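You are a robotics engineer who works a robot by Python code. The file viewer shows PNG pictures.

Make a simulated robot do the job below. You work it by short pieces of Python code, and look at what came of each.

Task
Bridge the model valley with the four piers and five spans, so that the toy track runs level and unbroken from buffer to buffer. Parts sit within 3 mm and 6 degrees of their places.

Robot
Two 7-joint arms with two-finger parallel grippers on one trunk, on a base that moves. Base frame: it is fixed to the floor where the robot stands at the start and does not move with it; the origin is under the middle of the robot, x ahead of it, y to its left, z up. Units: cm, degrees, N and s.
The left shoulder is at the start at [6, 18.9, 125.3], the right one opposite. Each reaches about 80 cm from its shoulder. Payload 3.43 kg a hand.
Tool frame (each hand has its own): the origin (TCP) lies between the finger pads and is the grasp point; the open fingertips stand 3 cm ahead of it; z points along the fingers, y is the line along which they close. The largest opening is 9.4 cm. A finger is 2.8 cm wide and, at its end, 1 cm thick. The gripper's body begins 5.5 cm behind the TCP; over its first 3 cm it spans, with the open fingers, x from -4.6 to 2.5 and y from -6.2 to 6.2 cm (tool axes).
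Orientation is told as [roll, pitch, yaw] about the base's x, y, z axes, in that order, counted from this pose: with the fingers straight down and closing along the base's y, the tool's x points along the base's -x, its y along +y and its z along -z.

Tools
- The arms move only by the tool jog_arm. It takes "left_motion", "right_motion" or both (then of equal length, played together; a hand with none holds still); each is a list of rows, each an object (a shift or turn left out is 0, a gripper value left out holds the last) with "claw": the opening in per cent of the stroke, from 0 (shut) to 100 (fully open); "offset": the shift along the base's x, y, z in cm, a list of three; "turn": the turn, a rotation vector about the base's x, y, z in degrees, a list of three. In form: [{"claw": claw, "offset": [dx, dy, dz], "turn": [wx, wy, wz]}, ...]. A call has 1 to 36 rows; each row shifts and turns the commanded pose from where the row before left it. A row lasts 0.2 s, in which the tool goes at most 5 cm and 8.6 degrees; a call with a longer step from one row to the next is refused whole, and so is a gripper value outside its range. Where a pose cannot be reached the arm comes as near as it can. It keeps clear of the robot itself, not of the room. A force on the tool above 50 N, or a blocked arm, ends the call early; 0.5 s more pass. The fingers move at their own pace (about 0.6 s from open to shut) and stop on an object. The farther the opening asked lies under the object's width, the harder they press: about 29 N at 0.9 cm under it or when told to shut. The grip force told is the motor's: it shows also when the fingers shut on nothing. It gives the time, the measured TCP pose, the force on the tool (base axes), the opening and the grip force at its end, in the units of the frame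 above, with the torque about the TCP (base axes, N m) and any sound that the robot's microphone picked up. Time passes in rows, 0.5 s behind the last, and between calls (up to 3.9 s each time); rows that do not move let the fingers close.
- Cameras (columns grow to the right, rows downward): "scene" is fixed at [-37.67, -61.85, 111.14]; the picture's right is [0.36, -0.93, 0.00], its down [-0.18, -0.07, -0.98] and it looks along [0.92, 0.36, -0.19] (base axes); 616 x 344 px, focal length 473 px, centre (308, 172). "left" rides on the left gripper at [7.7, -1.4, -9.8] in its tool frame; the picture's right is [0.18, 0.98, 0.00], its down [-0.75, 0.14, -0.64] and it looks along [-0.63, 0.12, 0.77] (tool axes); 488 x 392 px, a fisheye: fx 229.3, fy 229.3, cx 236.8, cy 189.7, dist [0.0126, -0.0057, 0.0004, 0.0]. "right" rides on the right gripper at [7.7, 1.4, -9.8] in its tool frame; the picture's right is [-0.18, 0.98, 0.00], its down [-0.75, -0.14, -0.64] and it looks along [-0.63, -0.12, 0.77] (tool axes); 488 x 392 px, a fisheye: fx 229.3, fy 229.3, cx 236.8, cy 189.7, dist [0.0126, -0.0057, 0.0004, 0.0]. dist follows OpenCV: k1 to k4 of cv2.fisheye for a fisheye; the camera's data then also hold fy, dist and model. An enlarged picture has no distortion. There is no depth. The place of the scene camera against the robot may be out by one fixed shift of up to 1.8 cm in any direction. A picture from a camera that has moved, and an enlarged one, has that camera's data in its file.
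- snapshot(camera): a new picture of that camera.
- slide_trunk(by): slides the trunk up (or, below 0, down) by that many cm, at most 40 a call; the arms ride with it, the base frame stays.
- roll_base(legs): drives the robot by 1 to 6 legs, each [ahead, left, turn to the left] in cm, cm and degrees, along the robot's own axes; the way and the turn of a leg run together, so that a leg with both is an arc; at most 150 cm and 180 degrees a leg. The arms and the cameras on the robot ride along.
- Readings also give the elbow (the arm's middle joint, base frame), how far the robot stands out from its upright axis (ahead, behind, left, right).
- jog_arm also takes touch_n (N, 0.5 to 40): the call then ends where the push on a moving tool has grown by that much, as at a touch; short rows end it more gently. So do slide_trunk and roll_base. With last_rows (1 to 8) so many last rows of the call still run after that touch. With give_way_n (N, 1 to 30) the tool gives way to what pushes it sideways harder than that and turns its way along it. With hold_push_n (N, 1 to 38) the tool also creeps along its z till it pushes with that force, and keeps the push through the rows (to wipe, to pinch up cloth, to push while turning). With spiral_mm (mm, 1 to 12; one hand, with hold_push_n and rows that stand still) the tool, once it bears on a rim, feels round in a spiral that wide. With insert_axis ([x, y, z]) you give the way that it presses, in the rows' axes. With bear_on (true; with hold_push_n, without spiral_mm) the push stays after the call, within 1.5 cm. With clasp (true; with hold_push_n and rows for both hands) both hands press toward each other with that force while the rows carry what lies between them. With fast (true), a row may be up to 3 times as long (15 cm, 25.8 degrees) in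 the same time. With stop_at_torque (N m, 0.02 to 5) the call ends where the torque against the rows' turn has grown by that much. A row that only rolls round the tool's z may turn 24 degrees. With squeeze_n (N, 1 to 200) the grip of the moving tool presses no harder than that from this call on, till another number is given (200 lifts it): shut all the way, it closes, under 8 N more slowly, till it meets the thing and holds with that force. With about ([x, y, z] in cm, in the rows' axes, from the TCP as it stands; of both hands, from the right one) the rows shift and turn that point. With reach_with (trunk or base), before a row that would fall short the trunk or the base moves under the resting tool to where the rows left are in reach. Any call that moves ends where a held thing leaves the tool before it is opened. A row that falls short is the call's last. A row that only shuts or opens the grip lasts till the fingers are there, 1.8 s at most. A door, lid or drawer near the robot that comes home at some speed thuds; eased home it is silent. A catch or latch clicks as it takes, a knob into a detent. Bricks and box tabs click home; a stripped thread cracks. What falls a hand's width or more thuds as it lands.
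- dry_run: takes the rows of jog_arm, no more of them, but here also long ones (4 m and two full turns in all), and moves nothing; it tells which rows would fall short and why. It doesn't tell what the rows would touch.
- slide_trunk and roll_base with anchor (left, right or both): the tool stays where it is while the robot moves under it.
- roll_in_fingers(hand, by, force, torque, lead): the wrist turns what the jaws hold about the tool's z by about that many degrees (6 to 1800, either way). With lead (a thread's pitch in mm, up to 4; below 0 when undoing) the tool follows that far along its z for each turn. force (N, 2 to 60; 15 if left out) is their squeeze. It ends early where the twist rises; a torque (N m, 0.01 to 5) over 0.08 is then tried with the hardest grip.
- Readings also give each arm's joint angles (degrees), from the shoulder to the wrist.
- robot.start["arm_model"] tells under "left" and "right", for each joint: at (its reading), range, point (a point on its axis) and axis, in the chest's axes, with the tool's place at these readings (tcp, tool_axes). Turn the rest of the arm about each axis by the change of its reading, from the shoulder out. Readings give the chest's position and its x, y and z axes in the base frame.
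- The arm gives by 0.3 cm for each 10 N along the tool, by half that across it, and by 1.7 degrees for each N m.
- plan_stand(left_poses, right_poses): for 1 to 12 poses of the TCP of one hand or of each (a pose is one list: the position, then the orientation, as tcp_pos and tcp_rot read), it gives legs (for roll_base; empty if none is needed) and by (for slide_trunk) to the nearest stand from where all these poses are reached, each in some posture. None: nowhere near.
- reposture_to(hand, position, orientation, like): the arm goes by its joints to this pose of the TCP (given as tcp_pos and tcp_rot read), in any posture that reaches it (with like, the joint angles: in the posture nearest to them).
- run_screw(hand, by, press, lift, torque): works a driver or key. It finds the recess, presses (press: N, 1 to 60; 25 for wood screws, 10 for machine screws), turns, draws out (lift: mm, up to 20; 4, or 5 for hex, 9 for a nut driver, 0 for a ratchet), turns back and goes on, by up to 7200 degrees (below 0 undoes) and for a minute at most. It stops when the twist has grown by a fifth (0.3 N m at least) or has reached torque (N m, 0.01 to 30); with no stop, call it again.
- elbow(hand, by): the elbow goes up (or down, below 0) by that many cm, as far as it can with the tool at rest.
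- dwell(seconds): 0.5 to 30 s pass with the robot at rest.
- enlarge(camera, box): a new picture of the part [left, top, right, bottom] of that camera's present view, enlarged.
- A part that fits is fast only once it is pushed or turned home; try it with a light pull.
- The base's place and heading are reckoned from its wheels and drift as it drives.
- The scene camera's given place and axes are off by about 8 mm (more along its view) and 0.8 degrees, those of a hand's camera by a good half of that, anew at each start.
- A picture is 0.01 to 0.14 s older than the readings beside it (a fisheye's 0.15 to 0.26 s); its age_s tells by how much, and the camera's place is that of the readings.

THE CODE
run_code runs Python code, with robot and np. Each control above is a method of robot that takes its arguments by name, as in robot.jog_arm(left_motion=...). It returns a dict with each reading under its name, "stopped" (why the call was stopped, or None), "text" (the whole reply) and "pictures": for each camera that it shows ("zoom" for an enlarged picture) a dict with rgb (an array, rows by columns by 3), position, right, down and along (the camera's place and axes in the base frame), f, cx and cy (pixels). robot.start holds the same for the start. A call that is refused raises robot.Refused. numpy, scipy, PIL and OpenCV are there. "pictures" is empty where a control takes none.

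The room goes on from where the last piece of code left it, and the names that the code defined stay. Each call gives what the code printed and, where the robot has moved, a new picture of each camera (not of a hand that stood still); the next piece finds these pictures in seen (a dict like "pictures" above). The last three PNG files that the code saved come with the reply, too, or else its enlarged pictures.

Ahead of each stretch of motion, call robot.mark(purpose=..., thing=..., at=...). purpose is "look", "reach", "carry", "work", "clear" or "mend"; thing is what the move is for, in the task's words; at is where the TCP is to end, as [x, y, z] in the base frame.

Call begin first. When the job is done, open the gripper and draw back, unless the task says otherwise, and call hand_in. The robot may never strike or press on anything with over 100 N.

Request:
begin()

```text
The code runs in /workdir/runs/start0.
t: 0.0
left_tcp_pos: [34.41, -6.49, 117.19]
left_tcp_rot: [0.1, 0.0, 0.0]
left_force: [0.0, -0.9, 0.4]
left_torque: [0.01, 0.0, -0.04]
left_gripper_width: 9.41
left_finger_force: 0.0
left_joint angles: [-41.6, 20.7, 3.8, 107.0, 0.0, 48.5, 41.6]
left_elbow: [17.61, 8.48, 153.37]
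right_tcp_pos: [17.36, -52.91, 108.54]
right_tcp_rot: [0.1, -0.1, 0.0]
right_force: [-0.2, -0.5, -1.2]
right_torque: [-0.03, -0.01, 0.02]
right_gripper_width: 9.39
right_finger_force: 0.0
right_joint angles: [71.6, 19.5, 20.9, 107.2, 0.0, 32.4, -71.6]
right_elbow: [11.82, -36.14, 150.33]
trunk travel left (down, up): [-82.5, 16.5]
robot x, y, heading: [-0.35, 0.01, 0.2]
stands out: [39.8, 23.0, 27.9, 59.1]
chest position: [0.08, -0.23, 125.34]
chest axes: [[1.0, 0.0, -0.0006], [0.0, 1.0, 0.0017], [0.0006, -0.0017, 1.0]]
at 0 s; pictures: scene, right, left
```

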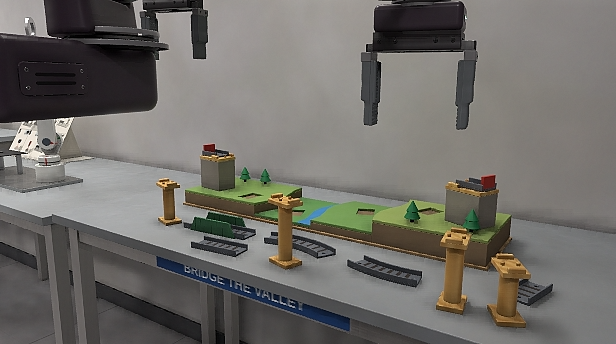

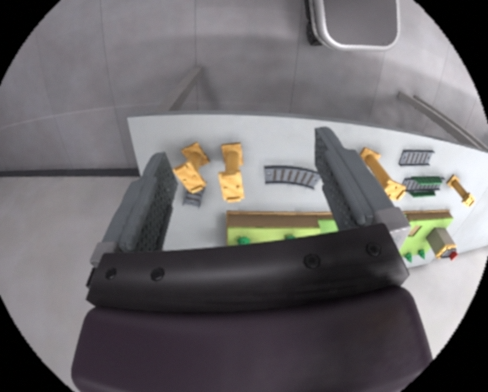

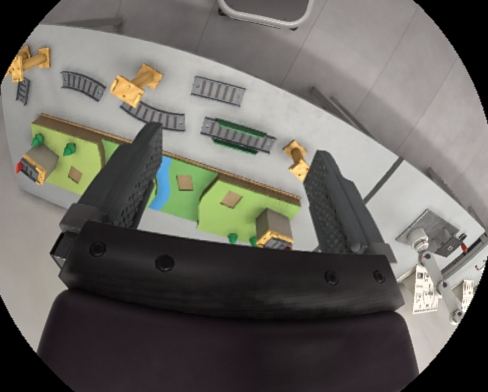

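```python
import os, json
from PIL import Image
print(robot.start.keys())
for k,v in robot.start['pictures'].items():
    print(k,{a:(b if a!='rgb' else b.shape) for a,b in v.items()})
print(robot.start['arm_model'])
def save(rgb,name,s=1):
    im=Image.fromarray(np.asarray(rgb).astype(np.uint8))
    if s!=1: im=im.resize((int(im.width*s),int(im.height*s)),Image.LANCZOS)
    im.save(name)
Z={}
for n,b in dict(a=[150,130,330,280],b=[250,170,430,300],c=[400,160,570,335]).items():
    r=robot.enlarge(camera='scene',box=b)
    Z[n]=r['pictures']['zoom']
    print(r['text'],{a:(b if a!='rgb' else b.shape) for a,b in Z[n].items()})
```

```text
dict_keys(['stopped', 'text', 't', 'left_tcp_pos', 'left_tcp_rot', 'left_force', 'left_torque', 'left_gripper_width', 'left_finger_force', 'left_joint angles', 'left_elbow', 'right_tcp_pos', 'right_tcp_rot', 'right_force', 'right_torque', 'right_gripper_width', 'right_finger_force', 'right_joint angles', 'right_elbow', 'trunk travel left (down, up)', 'robot x, y, heading', 'stands out', 'chest position', 'chest axes', 'pictures', 'arm_model'])
scene {'position': array([-37.67, -61.85, 111.14]), 'right': array([ 0.3619, -0.9322,  0.    ]), 'down': array([-0.178 , -0.0691, -0.9816]), 'along': array([ 0.9151,  0.3552, -0.1909]), 'f': 472.6, 'cx': 308.0, 'cy': 172.0, 'age_s': 0.071, 'rgb': (344, 616, 3)}
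right {'position': array([  9.52, -51.41, 118.34]), 'right': array([0.1836, 0.983 , 0.0014]), 'down': array([ 0.7532, -0.1416,  0.6423]), 'along': array([ 0.6316, -0.1168, -0.7664]), 'f': 229.3, 'cx': 236.8, 'cy': 189.7, 'fy': 229.3, 'dist': array([ 0.0126, -0.0057,  0.0004,  0.    ]), 'model': 'fisheye', 'age_s': 0.171, 'rgb': (392, 488, 3)}
left {'position': array([ 26.66,  -7.75, 127.12]), 'right': array([-0.1852,  0.9827,  0.0019]), 'down': array([0.7537, 0.1409, 0.6419]), 'along': array([ 0.6306,  0.1204, -0.7668]), 'f': 229.3, 'cx': 236.8, 'cy': 189.7, 'fy': 229.3, 'dist': array([ 0.0126, -0.0057,  0.0004,  0.    ]), 'model': 'fisheye', 'age_s': 0.245, 'rgb': (392, 488, 3)}
{'left': {'at': [-41.6, 20.66, 3.81, 106.95, 0.03, 48.54, 41.58], 'range': [[-129.0, 129.0], [-18.0, 155.0], [-26.0, 95.0], [2.0, 147.0], [-164.0, 164.0], [-115.0, 55.0], [-172.0, 172.0]], 'point': [[5.93, 19.08, -9.99], [5.92, 19.09, 0.01], [10.1, 15.4, 14.88], [17.37, 8.96, 27.9], [23.94, 3.12, 24.79], [34.26, -6.06, 12.64], [34.27, -6.07, 5.64]], 'axis': [[-0.0006, 0.0017, 1.0], [0.664, 0.7478, -0.0008], [0.664, 0.7478, -0.0008], [0.664, 0.7478, -0.0008], [-0.5611, 0.499, 0.6605], [0.6637, 0.748, -0.0013], [-0.0008, 0.0024, 1.0]], 'slides': [False, False, False, False, False, False, False], 'tcp': [34.28, -6.11, -7.86], 'tool_axes': [[-1.0, 0.0001, -0.0008], [0.0001, 1.0, -0.0024], [0.0008, -0.0024, -1.0]]}, 'right': {'at': [71.58, 19.47, 20.87, 107.21, -0.03, 32.41, -71.55], 'range': [[-129.0, 129.0], [-18.0, 155.0], [-26.0, 95.0], [2.0, 147.0], [-164.0, 164.0], [-115.0, 55.0], [-172.0, 172.0]], 'point': [[5.93, -18.69, -9.92], [5.92, -18.67, 0.08], [7.59, -23.67, 15.05], [11.66, -35.91, 24.93], [14.06, -43.1, 19.5], [17.19, -52.49, 4.0], [17.19, -52.51, -3.0]], 'axis': [[0.0006, -0.0017, -1.0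], [0.9487, 0.316, 0.0001], [0.9487, 0.316, 0.0001], [0.9487, 0.316, 0.0001], [0.1701, -0.5105, -0.8429], [0.9486, 0.3164, -0.0002], [0.0006, -0.0023, -1.0]], 'slides': [False, False, False, False, False, False, False], 'tcp': [17.2, -52.54, -16.5], 'tool_axes': [[-1.0, 0.0, -0.0006], [0.0, 1.0, -0.0023], [0.0006, -0.0023, -1.0]]}}
2.29 times; it has an f, cx and cy of its own {'position': array([-37.67, -61.85, 111.14]), 'right': array([ 0.3619, -0.9322,  0.    ]), 'down': array([-0.178 , -0.0691, -0.9816]), 'along': array([ 0.9151,  0.3552, -0.1909]), 'f': 1083.8, 'cx': 463.9, 'cy': 96.3, 'age_s': 0.071, 'rgb': (344, 616, 3)}
2.65 times; it has an f, cx and cy of its own {'position': array([-37.67, -61.85, 111.14]), 'right': array([ 0.3619, -0.9322,  0.    ]), 'down': array([-0.178 , -0.0691, -0.9816]), 'along': array([ 0.9151,  0.3552, -0.1909]), 'f': 1250.5, 'cx': 223.3, 'cy': 5.3, 'age_s': 0.071, 'rgb': (344, 616, 3)}
1.97 times; it has an f, cx and cy of its own {'position': array([-37.67, -61.85, 111.14]), 'right': array([ 0.3619, -0.9322,  0.    ]), 'down': array([-0.178 , -0.0691, -0.9816]), 'along': array([ 0.9151,  0.3552, -0.1909]), 'f': 928.9, 'cx': 10.6, 'cy': 23.6, 'age_s': 0.071, 'rgb': (344, 616, 3)}
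at 0 s; pictures: 002_zoom.png, 003_zoom.png, 004_zoom.png
```

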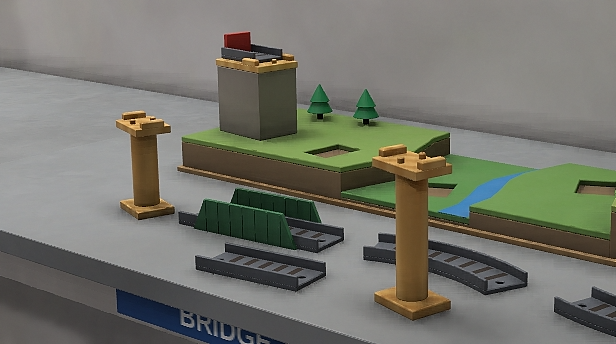

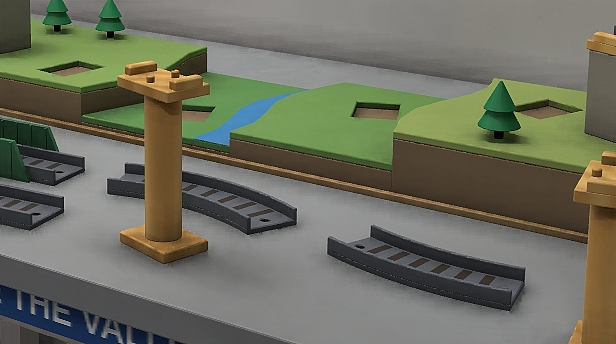

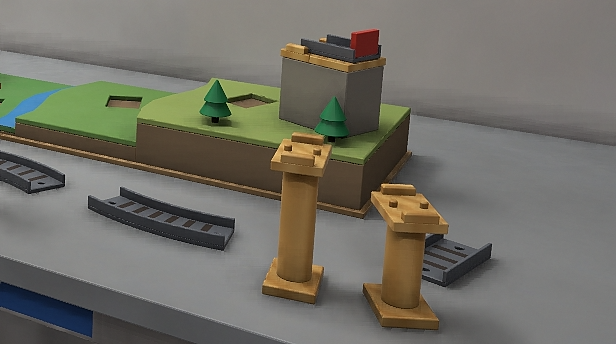

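```python
def zoom(cam,box):
    r=robot.enlarge(camera=cam,box=box)
    p=r['pictures']['zoom']
    return p
Z['l1']=zoom('left',[160,50,320,190])
Z['l2']=zoom('left',[150,140,310,260])
Z['l3']=zoom('left',[0,30,170,200])
for k in ['l1','l2','l3']: print({a:(b if a!='rgb' else b.shape) for a,b in Z[k].items()})
```

```text
{'position': array([ 26.66,  -7.75, 127.12]), 'right': array([-0.1852,  0.9827,  0.0019]), 'down': array([0.7537, 0.1409, 0.6419]), 'along': array([ 0.6306,  0.1204, -0.7668]), 'f': 584.3, 'cx': 233.0, 'cy': 457.3, 'age_s': 0.245, 'rgb': (488, 488, 3)}
{'position': array([ 26.66,  -7.75, 127.12]), 'right': array([-0.1852,  0.9827,  0.0019]), 'down': array([0.7537, 0.1409, 0.6419]), 'along': array([ 0.6306,  0.1204, -0.7668]), 'f': 649.7, 'cx': 266.4, 'cy': 210.8, 'age_s': 0.245, 'rgb': (488, 488, 3)}
{'position': array([ 26.66,  -7.75, 127.12]), 'right': array([-0.1852,  0.9827,  0.0019]), 'down': array([0.7537, 0.1409, 0.6419]), 'along': array([ 0.6306,  0.1204, -0.7668]), 'f': 220.2, 'cx': 472.0, 'cy': 472.0, 'age_s': 0.245, 'rgb': (488, 488, 3)}
at 0 s; pictures: 005_zoom.png, 006_zoom.png, 007_zoom.png
```

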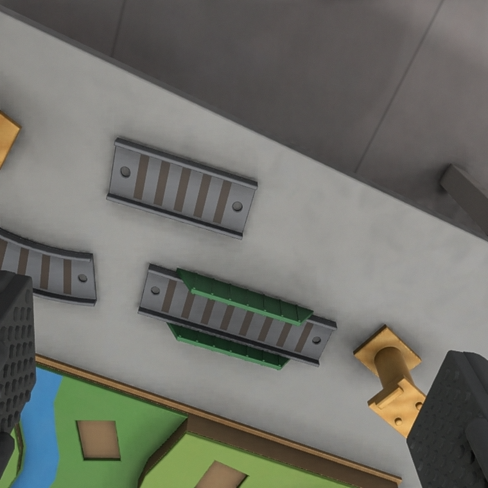

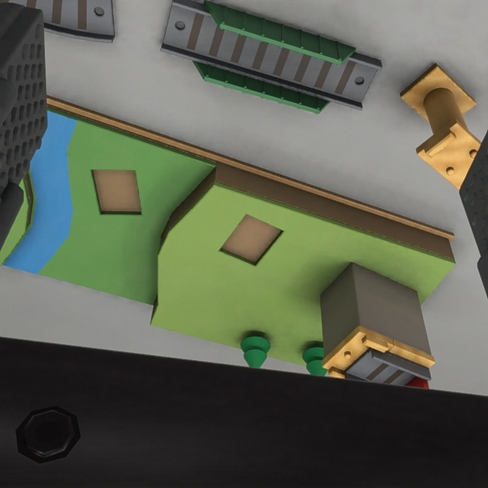

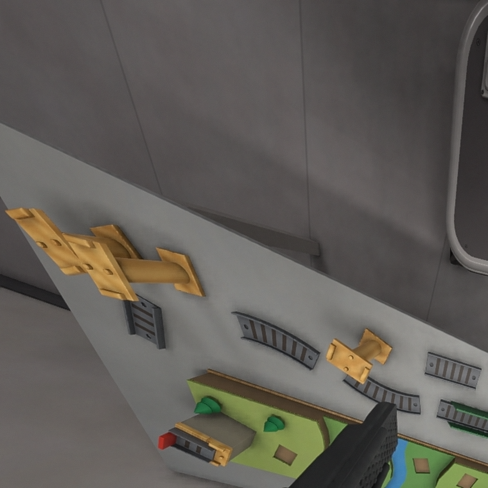

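```python
Z['r1']=zoom('right',[160,125,270,225])
Z['r2']=zoom('right',[215,140,345,255])
Z['r3']=zoom('right',[350,130,480,270])
for k in ['r1','r2','r3']: print({a:(b if a!='rgb' else b.shape) for a,b in Z[k].items()})
print(os.listdir('.'))
```

```text
{'position': array([  9.52, -51.41, 118.34]), 'right': array([0.1836, 0.983 , 0.0014]), 'down': array([ 0.7532, -0.1416,  0.6423]), 'along': array([ 0.6316, -0.1168, -0.7664]), 'f': 963.0, 'cx': 343.8, 'cy': 311.2, 'age_s': 0.171, 'rgb': (488, 488, 3)}
{'position': array([  9.52, -51.41, 118.34]), 'right': array([0.1836, 0.983 , 0.0014]), 'down': array([ 0.7532, -0.1416,  0.6423]), 'along': array([ 0.6316, -0.1168, -0.7664]), 'f': 783.9, 'cx': 76.8, 'cy': 212.9, 'age_s': 0.171, 'rgb': (488, 488, 3)}
{'position': array([  9.52, -51.41, 118.34]), 'right': array([0.1836, 0.983 , 0.0014]), 'down': array([ 0.7532, -0.1416,  0.6423]), 'along': array([ 0.6316, -0.1168, -0.7664]), 'f': 356.4, 'cx': -191.5, 'cy': 211.9, 'age_s': 0.171, 'rgb': (488, 488, 3)}
['now.json', '.link', '.new', '.mark', '.shown', 'printed.txt', 'pics']
at 0 s; pictures: 008_zoom.png, 009_zoom.png, 010_zoom.png
```

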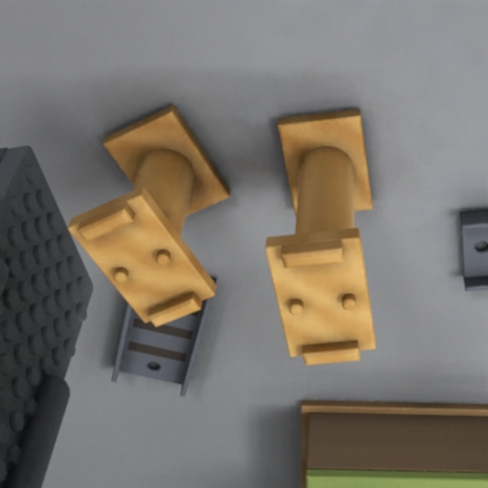

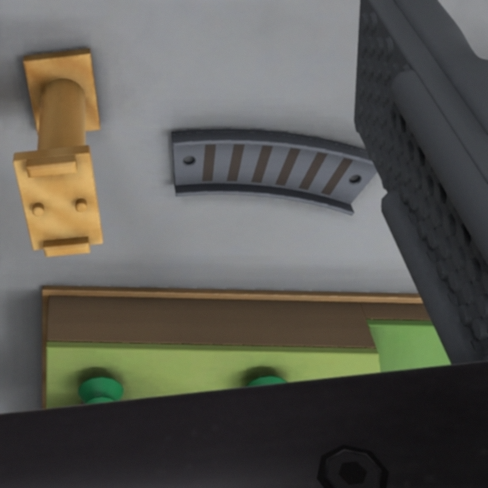

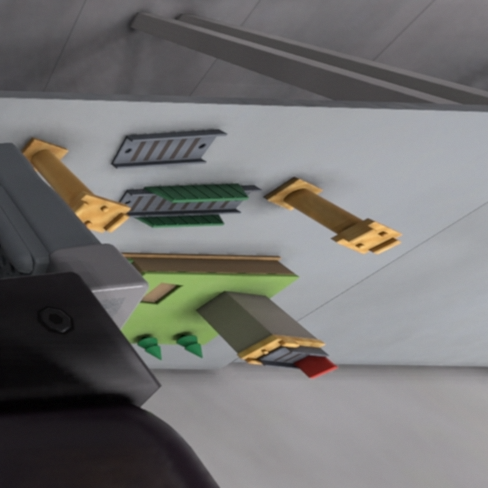

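```python
import cv2
from scipy.spatial.transform import Rotation as Rot
from scipy.optimize import least_squares
def axes(p): return np.array([p['right'],p['down'],p['along']],float)
def proj(p,P):
    P=np.asarray(P,float); q=(P-p['position'])@axes(p).T
    if p.get('model')=='fisheye':
        r=np.hypot(q[...,0],q[...,1]); th=np.arctan2(r,q[...,2]); k=p['dist']
        td=th*(1+k[0]*th**2+k[1]*th**4+k[2]*th**6+k[3]*th**8)
        s=td/np.maximum(r,1e-9)
        return np.stack([p['f']*q[...,0]*s+p['cx'],p['f']*q[...,1]*s+p['cy']],-1)
    z=np.where(q[...,2]>1e-6,q[...,2],1e-6)
    return np.stack([p['f']*q[...,0]/z+p['cx'],p['f']*q[...,1]/z+p['cy']],-1)
def ray(p,uv):
    uv=np.asarray(uv,float); x=(uv[...,0]-p['cx'])/p['f']; y=(uv[...,1]-p['cy'])/p['f']
    if p.get('model')=='fisheye':
        td=np.hypot(x,y); th=td.copy(); k=p['dist']
        for _ in range(10): th=td/(1+k[0]*th**2+k[1]*th**4+k[2]*th**6+k[3]*th**8)
        s=np.sin(th)/np.maximum(td,1e-9); q=np.stack([x*s,y*s,np.cos(th)],-1)
    else:
        q=np.stack([x,y,np.ones_like(x)],-1); q/=np.linalg.norm(q,axis=-1,keepdims=True)
    return q@axes(p)
def onz(p,uv,z):
    d=ray(p,uv); t=(z-p['position'][2])/d[...,2]
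    return p['position']+d*t[...,None]
def tri(obs):
    A=np.zeros((3,3)); b=np.zeros(3)
    for p,uv in obs:
        d=ray(p,uv); M=np.eye(3)-np.outer(d,d); A+=M; b+=M@p['position']
    X=np.linalg.solve(A,b)
    res=[np.linalg.norm(np.cross(X-p['position'],ray(p,uv))) for p,uv in obs]
    return X,np.round(res,2)
np.set_printoptions(precision=2,suppress=True,linewidth=150)
# holes of short straight span
print(tri([(Z['l1'],(125,172)),(Z['r3'],(128,150))]))
print(tri([(Z['l1'],(155,291)),(Z['r3'],(133,208))]))
print(tri([(Z['l3'],(247,326)),(Z['r2'],(189,160)),(Z['b'],(490,281))]))
print(tri([(Z['l3'],(311,357)),(Z['r2'],(355,179)),(Z['b'],(361,246))]))
print(tri([(Z['l2'],(454,235)),(Z['r3'],(280,257)),(Z['a'],(178,168))]))
print(tri([(Z['l3'],(208,370)),(Z['r2'],(43,288)),(Z['c'],(362,212))]))
print(os.listdir('pics'))
```

```text
(array([ 40.77, -13.94,  76.74]), array([0.29, 0.29]))
(array([ 50.08, -10.65,  77.98]), array([0.61, 0.61]))
(array([ 40.51, -49.69,  77.05]), array([0.81, 0.03, 0.82]))
(array([ 44.27, -39.38,  76.73]), array([0.93, 0.44, 1.22]))
(array([68.1 , 18.49, 77.28]), array([1.48, 0.33, 1.8 ]))
(array([ 51.06, -62.09,  76.38]), array([0.67, 0.39, 1.  ]))
['001_scene.png', '001_right.png', '007_zoom.json', '004_zoom.png', '008_zoom.png', '000_scene.png', '003_zoom.json', '005_zoom.png', '000_left.json', '001_right.json', '000_left.png', '002_zoom.json', '000_scene.json', '007_zoom.png', '010_zoom.json', '008_zoom.json', '009_zoom.png', '000_right.png', '001_left.png', '001_left.json', '006_zoom.json', '006_zoom.png', '004_zoom.json', '010_zoom.png', '003_zoom.png', '009_zoom.json', '002_zoom.png', '005_zoom.json', '001_scene.json', '000_right.json']
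at 0 s; pictures: none, as the robot has not moved
```

```python
from PIL import ImageDraw
def ortho(pics,z,xr,yr,res=0.1):
    # image: up = +x, left = +y
    xs=np.arange(xr[1],xr[0],-res); ys=np.arange(yr[1],yr[0],-res)
    X,Y=np.meshgrid(xs,ys,indexing='ij'); P=np.stack([X,Y,np.full_like(X,z)],-1)
    out=np.zeros(X.shape+(3,),np.uint8); best=np.zeros(X.shape)
    for p in pics:
        uv=proj(p,P); h,w=p['rgb'].shape[:2]
        m=np.minimum(np.minimum(uv[...,0],w-1-uv[...,0]),np.minimum(uv[...,1],h-1-uv[...,1]))
        sc=np.where(m>0,p['f']+0.01*m,0)
        if p.get('model')=='fisheye': sc=np.where(m>0,1,0)
        im=cv2.remap(np.ascontiguousarray(p['rgb']).astype(np.uint8),(uv[...,0]-0.5).astype(np.float32),(uv[...,1]-0.5).astype(np.float32),cv2.INTER_CUBIC)
        k=sc>best; out[k]=im[k]; best[k]=sc[k]
    return out
def grid(img,xr,yr,res,step=5):
    im=Image.fromarray(img); d=ImageDraw.Draw(im,'RGBA')
    for x in np.arange(np.ceil(xr[0]/step)*step,xr[1],step):
        r=(xr[1]-x)/res; d.line([(0,r),(im.width,r)],fill=(255,255,255,50)); d.text((2,r-11),'%g'%x,fill=(255,255,0,255))
    for y in np.arange(np.ceil(yr[0]/step)*step,yr[1],step):
        c=(yr[1]-y)/res; d.line([(c,0),(c,im.height)],fill=(255,255,255,50)); d.text((c+2,2),'%g'%y,fill=(255,255,0,255))
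    return im
def tiles(cam,u0,v0,u1,v1,s):
    T=[]
    for u in range(u0,u1,s-6):
        for v in range(v0,v1,s-6):
            try: T.append(zoom(cam,[u,v,u+s,v+s]))
            except Exception as e: print(e,u,v)
    return T
TL=tiles('left',0,30,330,260,82)
TR=tiles('right',150,120,410,270,82)
print(len(TL),len(TR))
xr=(20,100);yr=(-80,35)
grid(ortho(TL,76.5,xr,yr),xr,yr,0.1).save('oL.png')
grid(ortho(TR,76.5,xr,yr),xr,yr,0.1).save('oR.png')
```

```text
20 8
at 0 s; pictures: oL.png, oR.png
```

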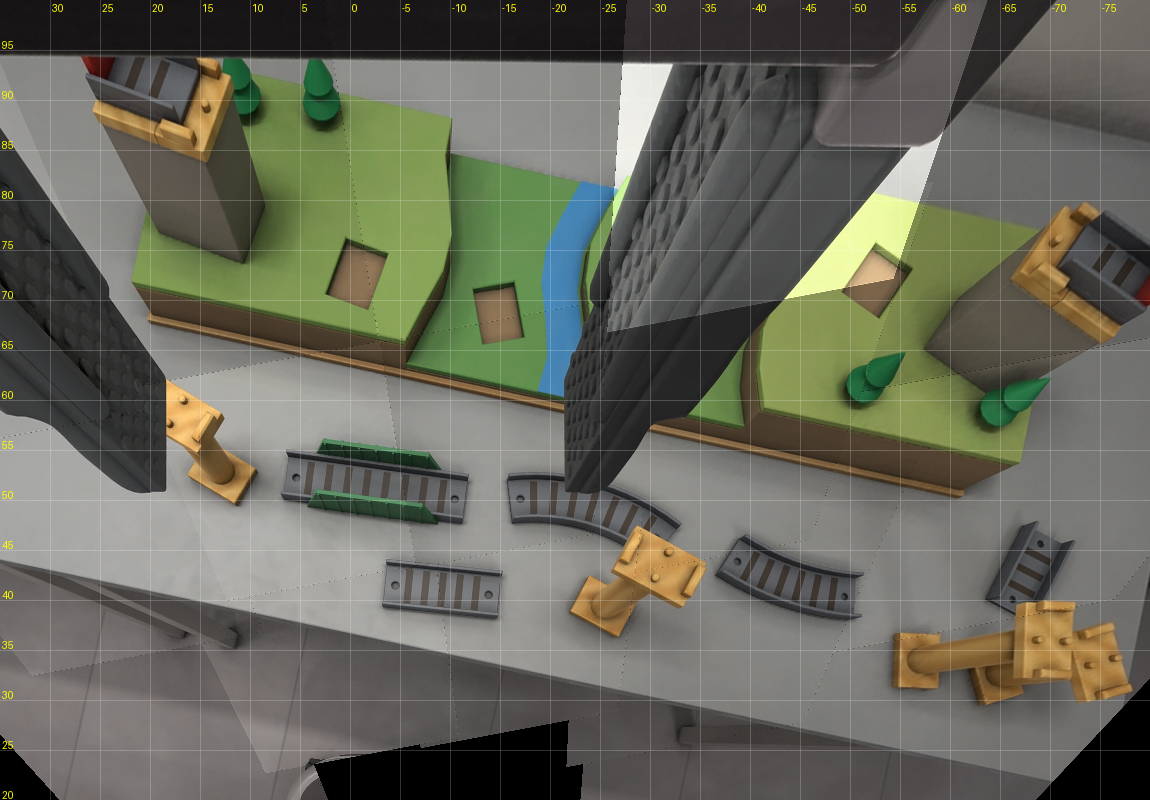

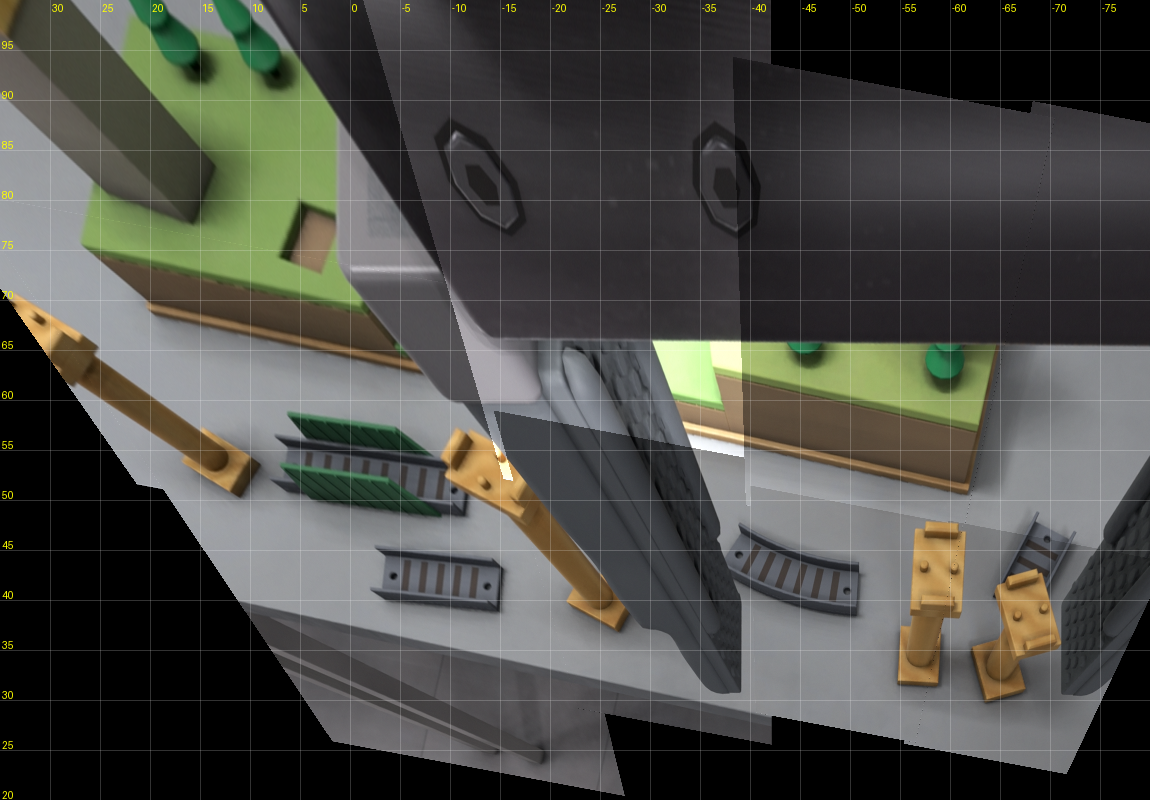

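```python
def lab(p,name,s=2,step=50):
    im=Image.fromarray(np.asarray(p['rgb']).astype(np.uint8)).resize((p['rgb'].shape[1]*s,p['rgb'].shape[0]*s),Image.LANCZOS)
    d=ImageDraw.Draw(im,'RGBA')
    for u in range(0,p['rgb'].shape[1],step):
        d.line([(u*s,0),(u*s,8)],fill=(255,255,0,255)); d.text((u*s+2,8),str(u),fill=(255,255,0,255))
    for v in range(0,p['rgb'].shape[0],step):
        d.line([(0,v*s),(8,v*s)],fill=(255,255,0,255)); d.text((10,v*s),str(v),fill=(255,255,0,255))
    im.save(name)
Z['s1']=zoom('scene',[175,138,278,196]); lab(Z['s1'],'a.png')
Z['s2']=zoom('scene',[405,170,520,235]); lab(Z['s2'],'b.png')
Z['s3']=zoom('scene',[235,180,385,240]); lab(Z['s3'],'c.png')
```

```text
at 0 s; pictures: a.png, b.png, c.png
```

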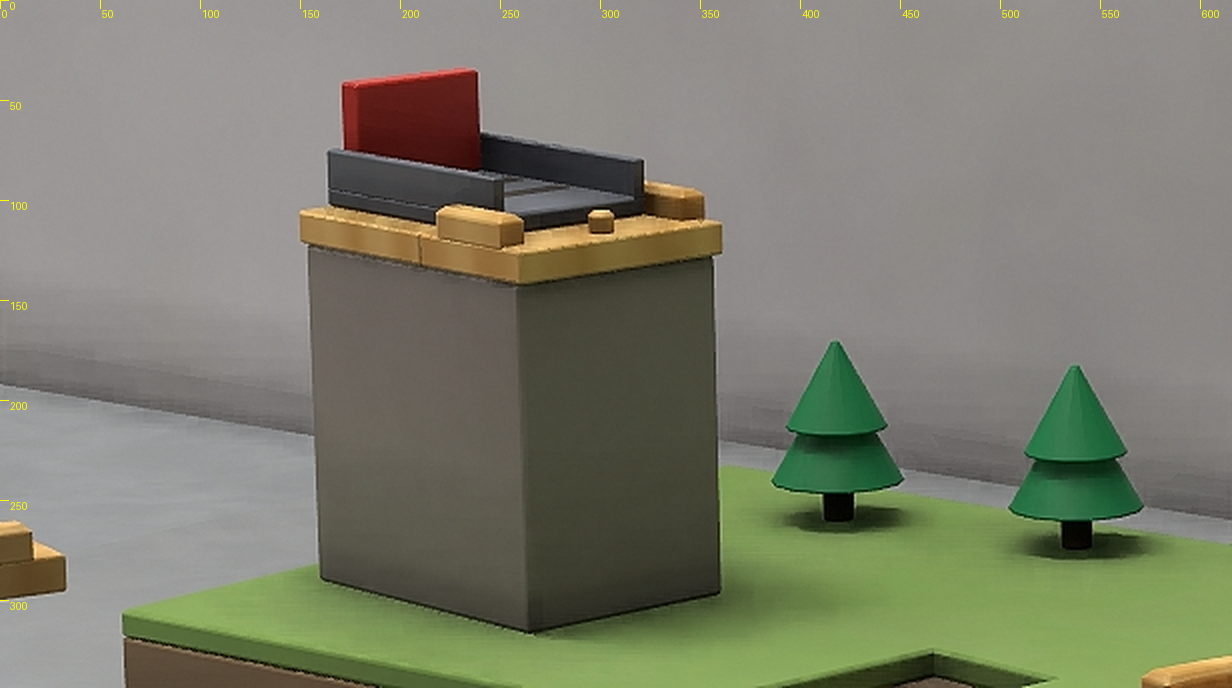

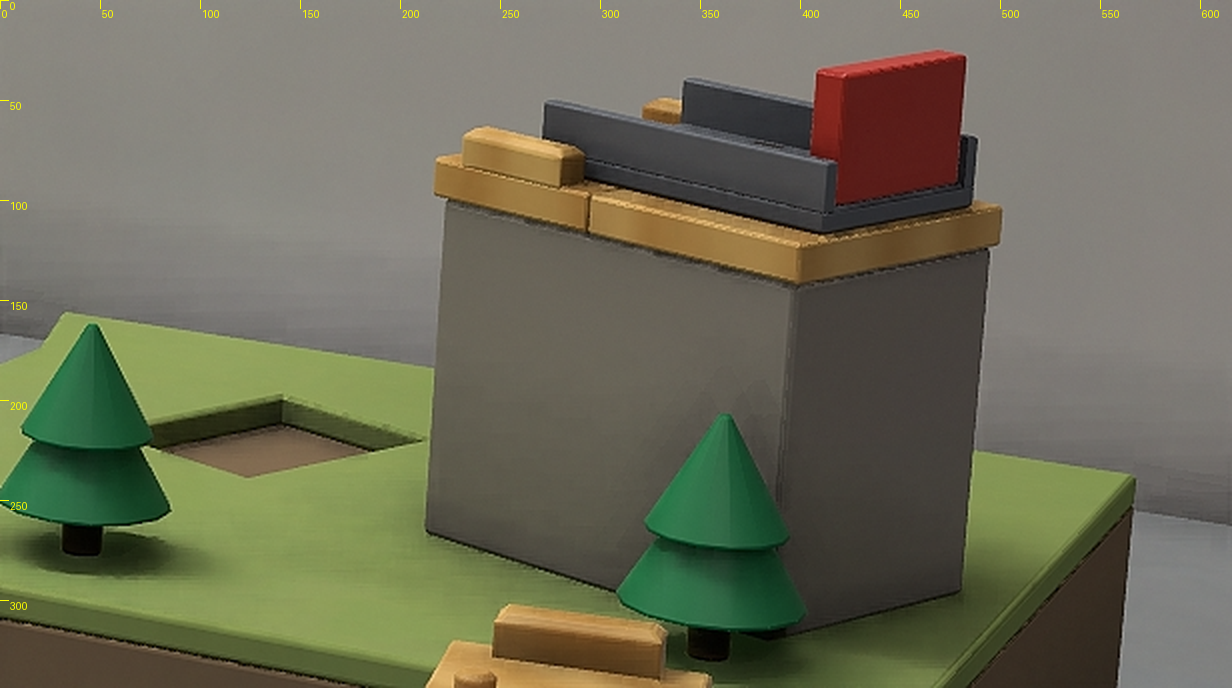

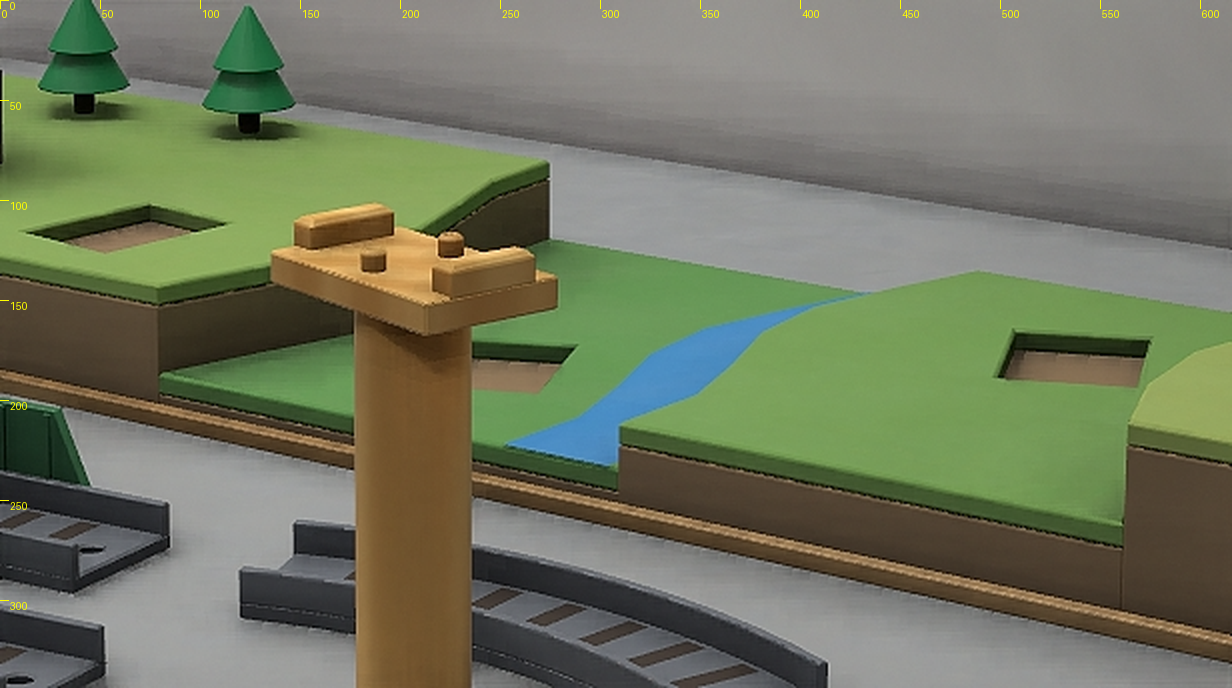

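```python
Z['s4']=zoom('scene',[130,172,233,230]); lab(Z['s4'],'a.png')
Z['s5']=zoom('scene',[215,190,360,271]); lab(Z['s5'],'b.png')
Z['s6']=zoom('scene',[400,225,585,330]); lab(Z['s6'],'c.png')
```

```text
at 0 s; pictures: a.png, b.png, c.png
```

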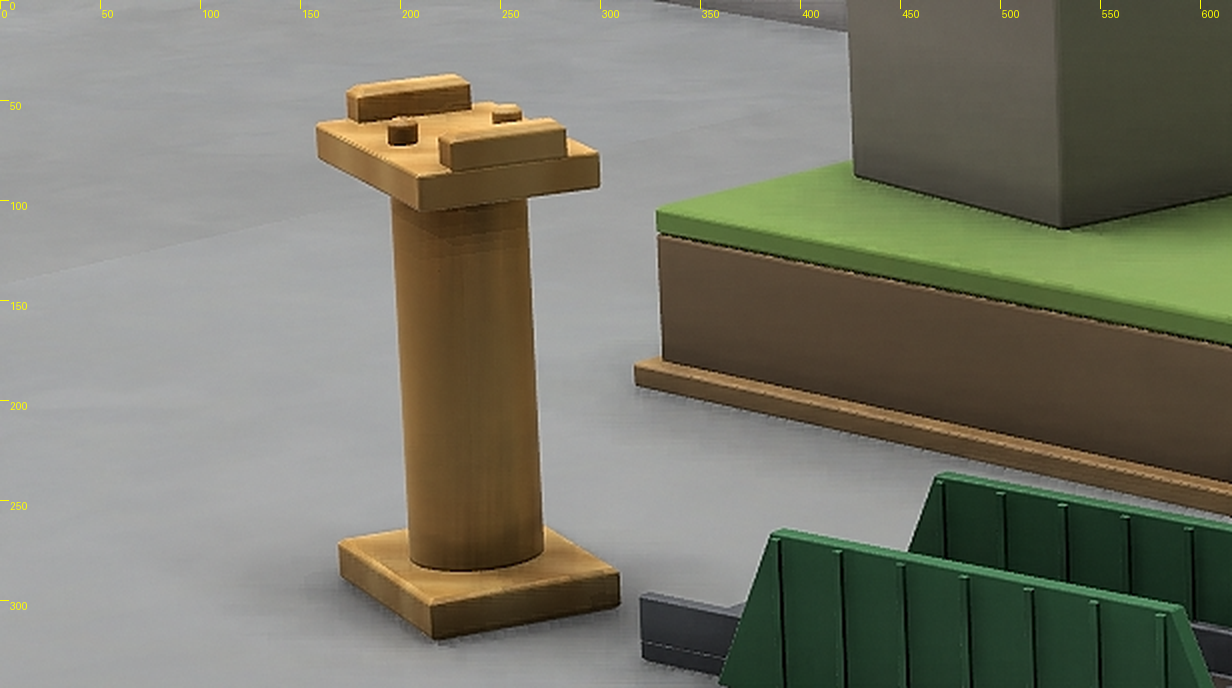

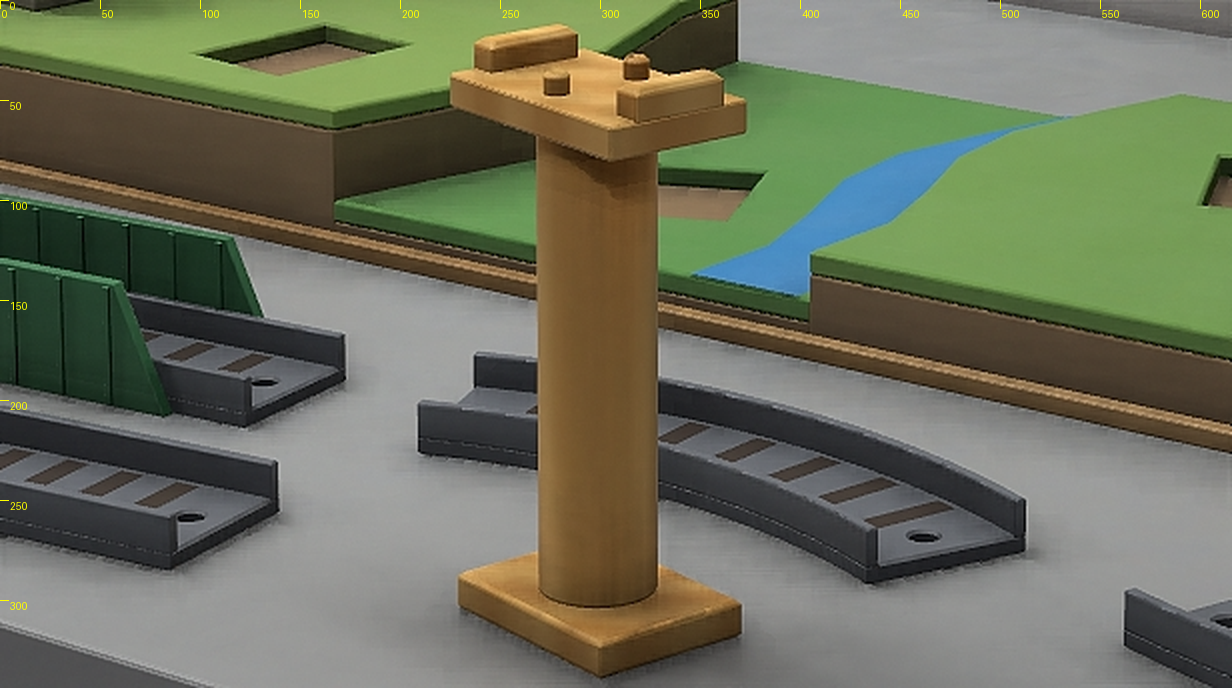

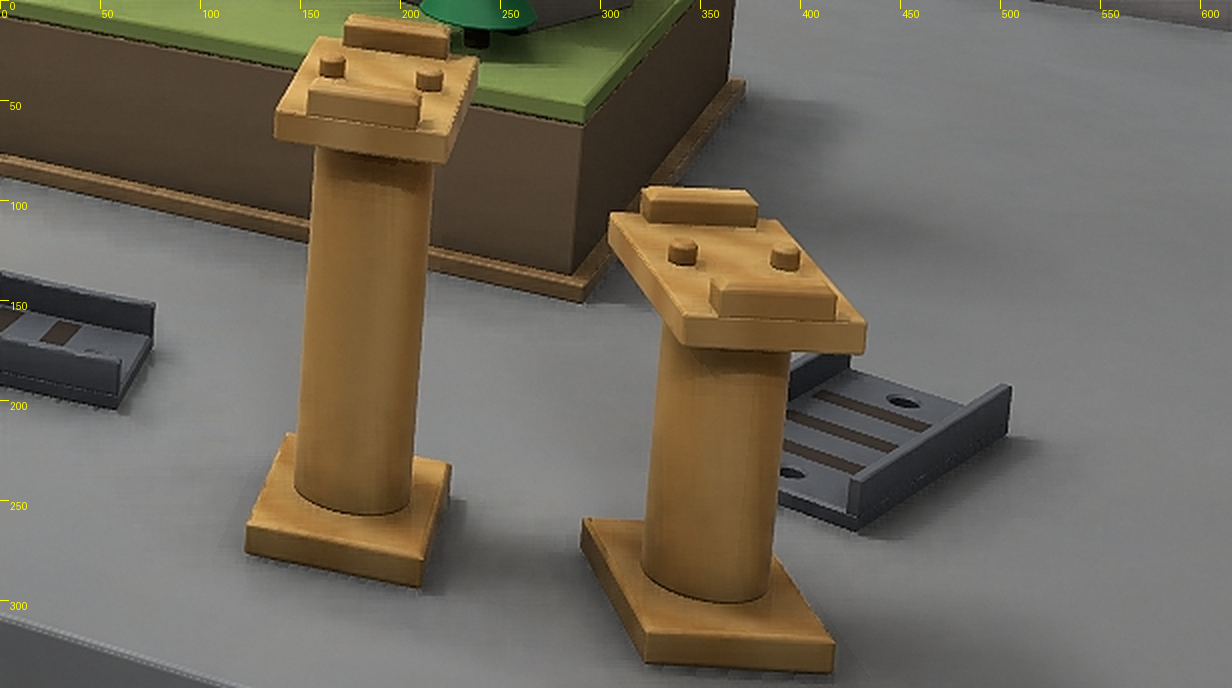

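```python
CUR={k:v for k,v in robot.start['pictures'].items()}
def zoomat(cam,P,size=82):
    uv=proj(CUR[cam],P)
    if cam=='scene':
        w=size*616/344; h=size; W,H=616,344
    else: w=h=size; W,H=488,392
    u0=min(max(uv[0]-w/2,0),W-w); v0=min(max(uv[1]-h/2,0),H-h)
    p=zoom(cam,[int(round(u0)),int(round(v0)),int(round(u0+w)),int(round(v0+h))])
    p['cam']=cam
    return p
Z['lB']=zoomat('left',[39.5,-25,84],70); lab(Z['lB'],'a.png')
Z['rCD']=zoomat('right',[34,-61,84],76); lab(Z['rCD'],'b.png')
Z['lCD']=zoomat('left',[34,-61,84],60); lab(Z['lCD'],'c.png')
for k in ['lB','rCD','lCD']: print(Z[k]['f'])
```

```text
1013.8
1415.3
305.1
at 0 s; pictures: a.png, b.png, c.png
```

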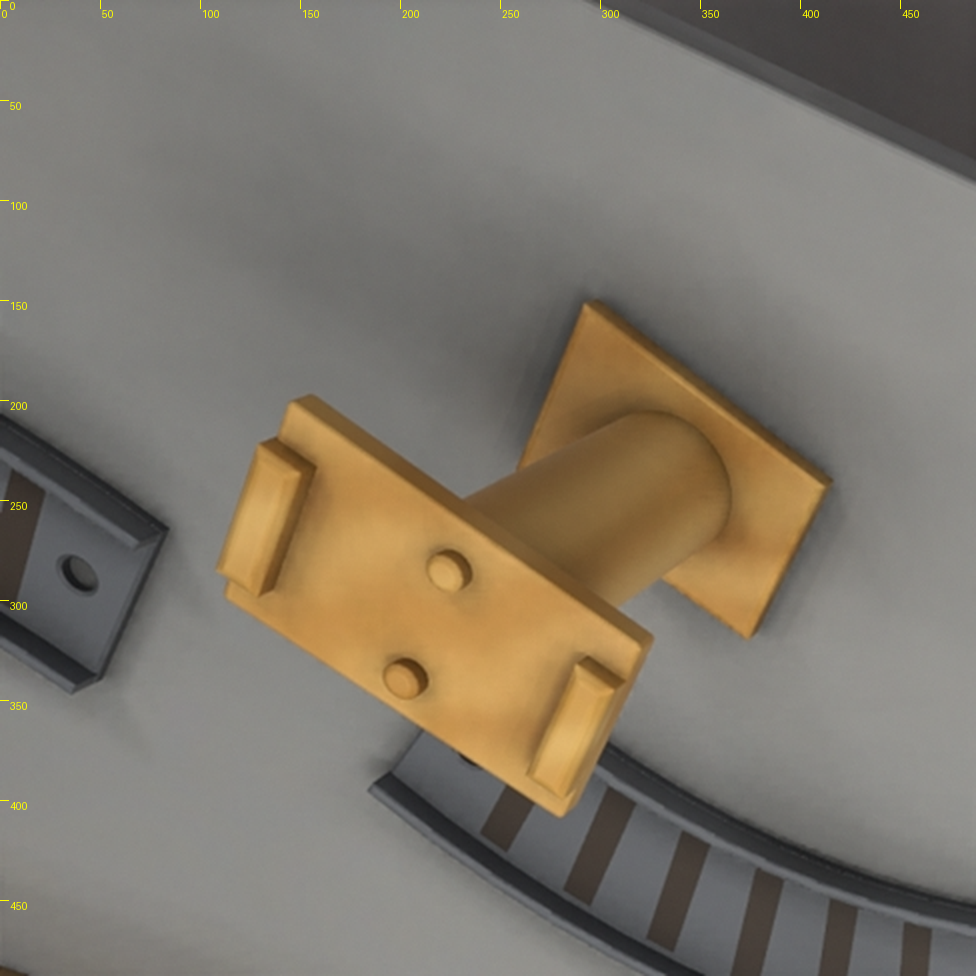

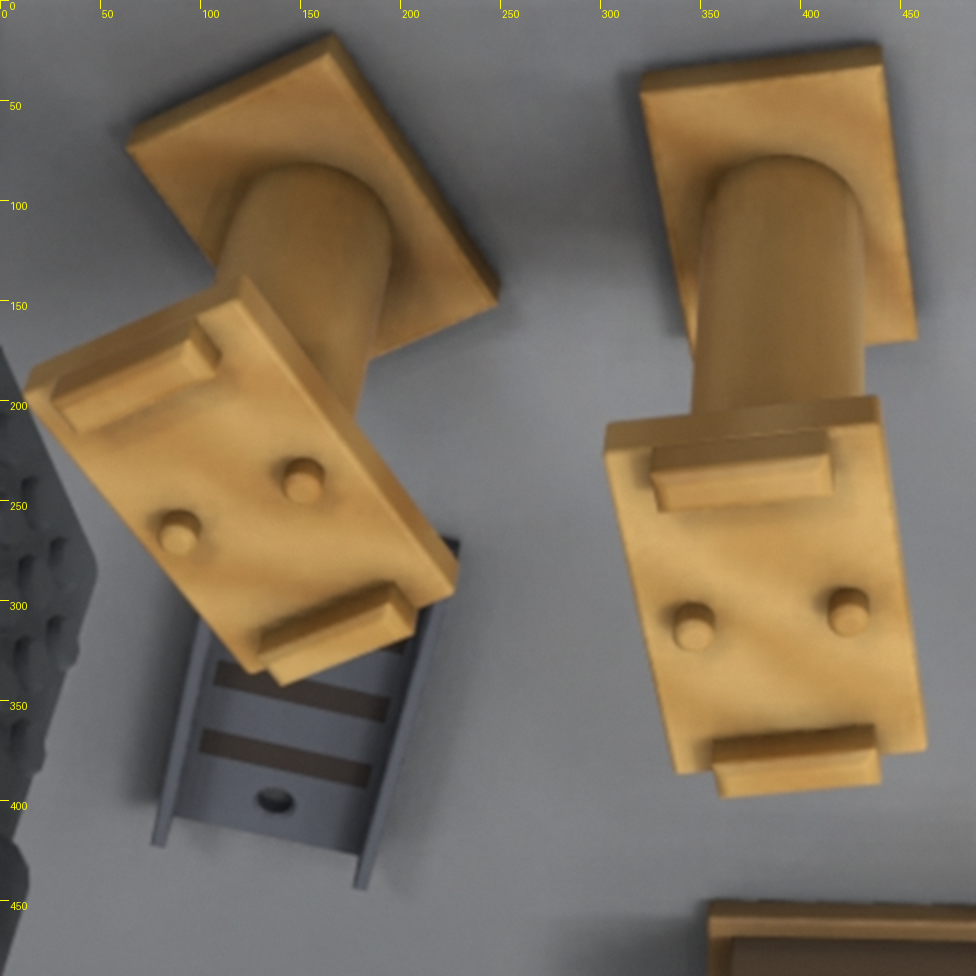

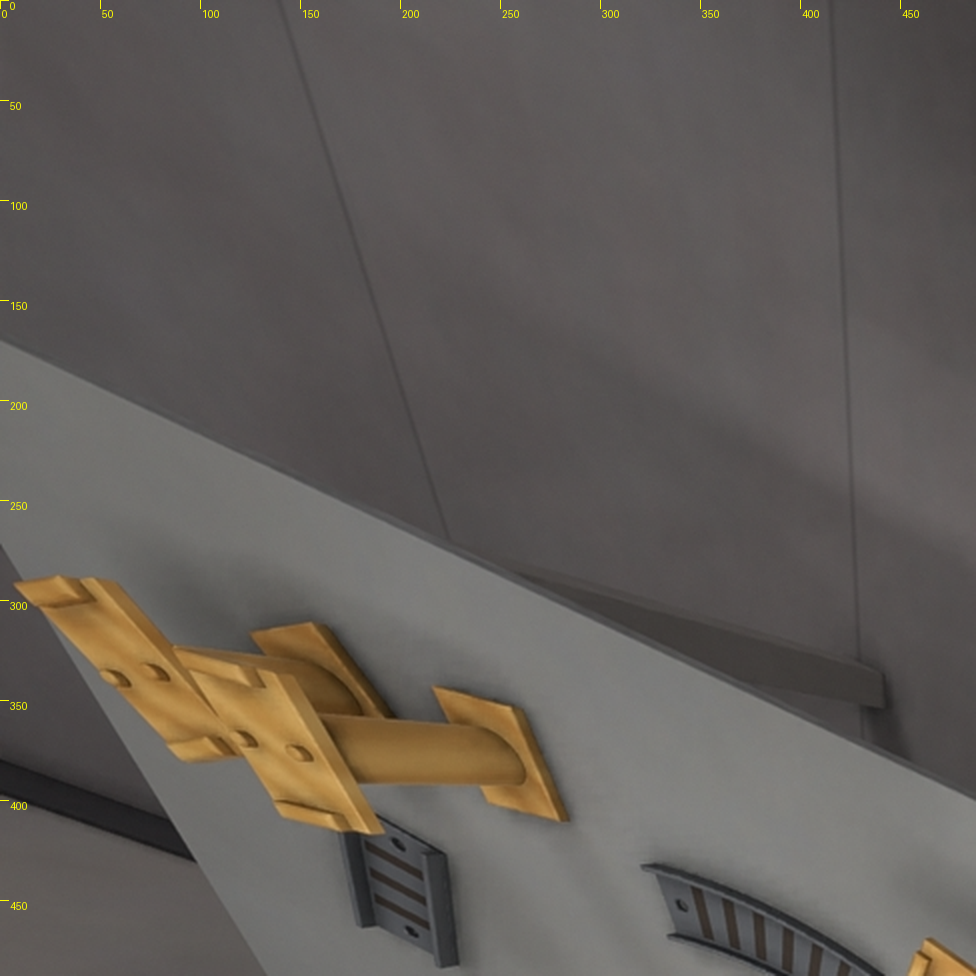

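```python
Z['lS12']=zoomat('left',[68,-8,80],82); lab(Z['lS12'],'a.png')
Z['lAb']=zoomat('left',[74,10,88],66); lab(Z['lAb'],'b.png')
Z['lS4']=zoomat('left',[65,-54,86],72); lab(Z['lS4'],'c.png')
for k in ['lS12','lAb','lS4']: print(Z[k]['f'])
```

```text
1308.2
1563.7
683.0
at 0 s; pictures: a.png, b.png, c.png
```

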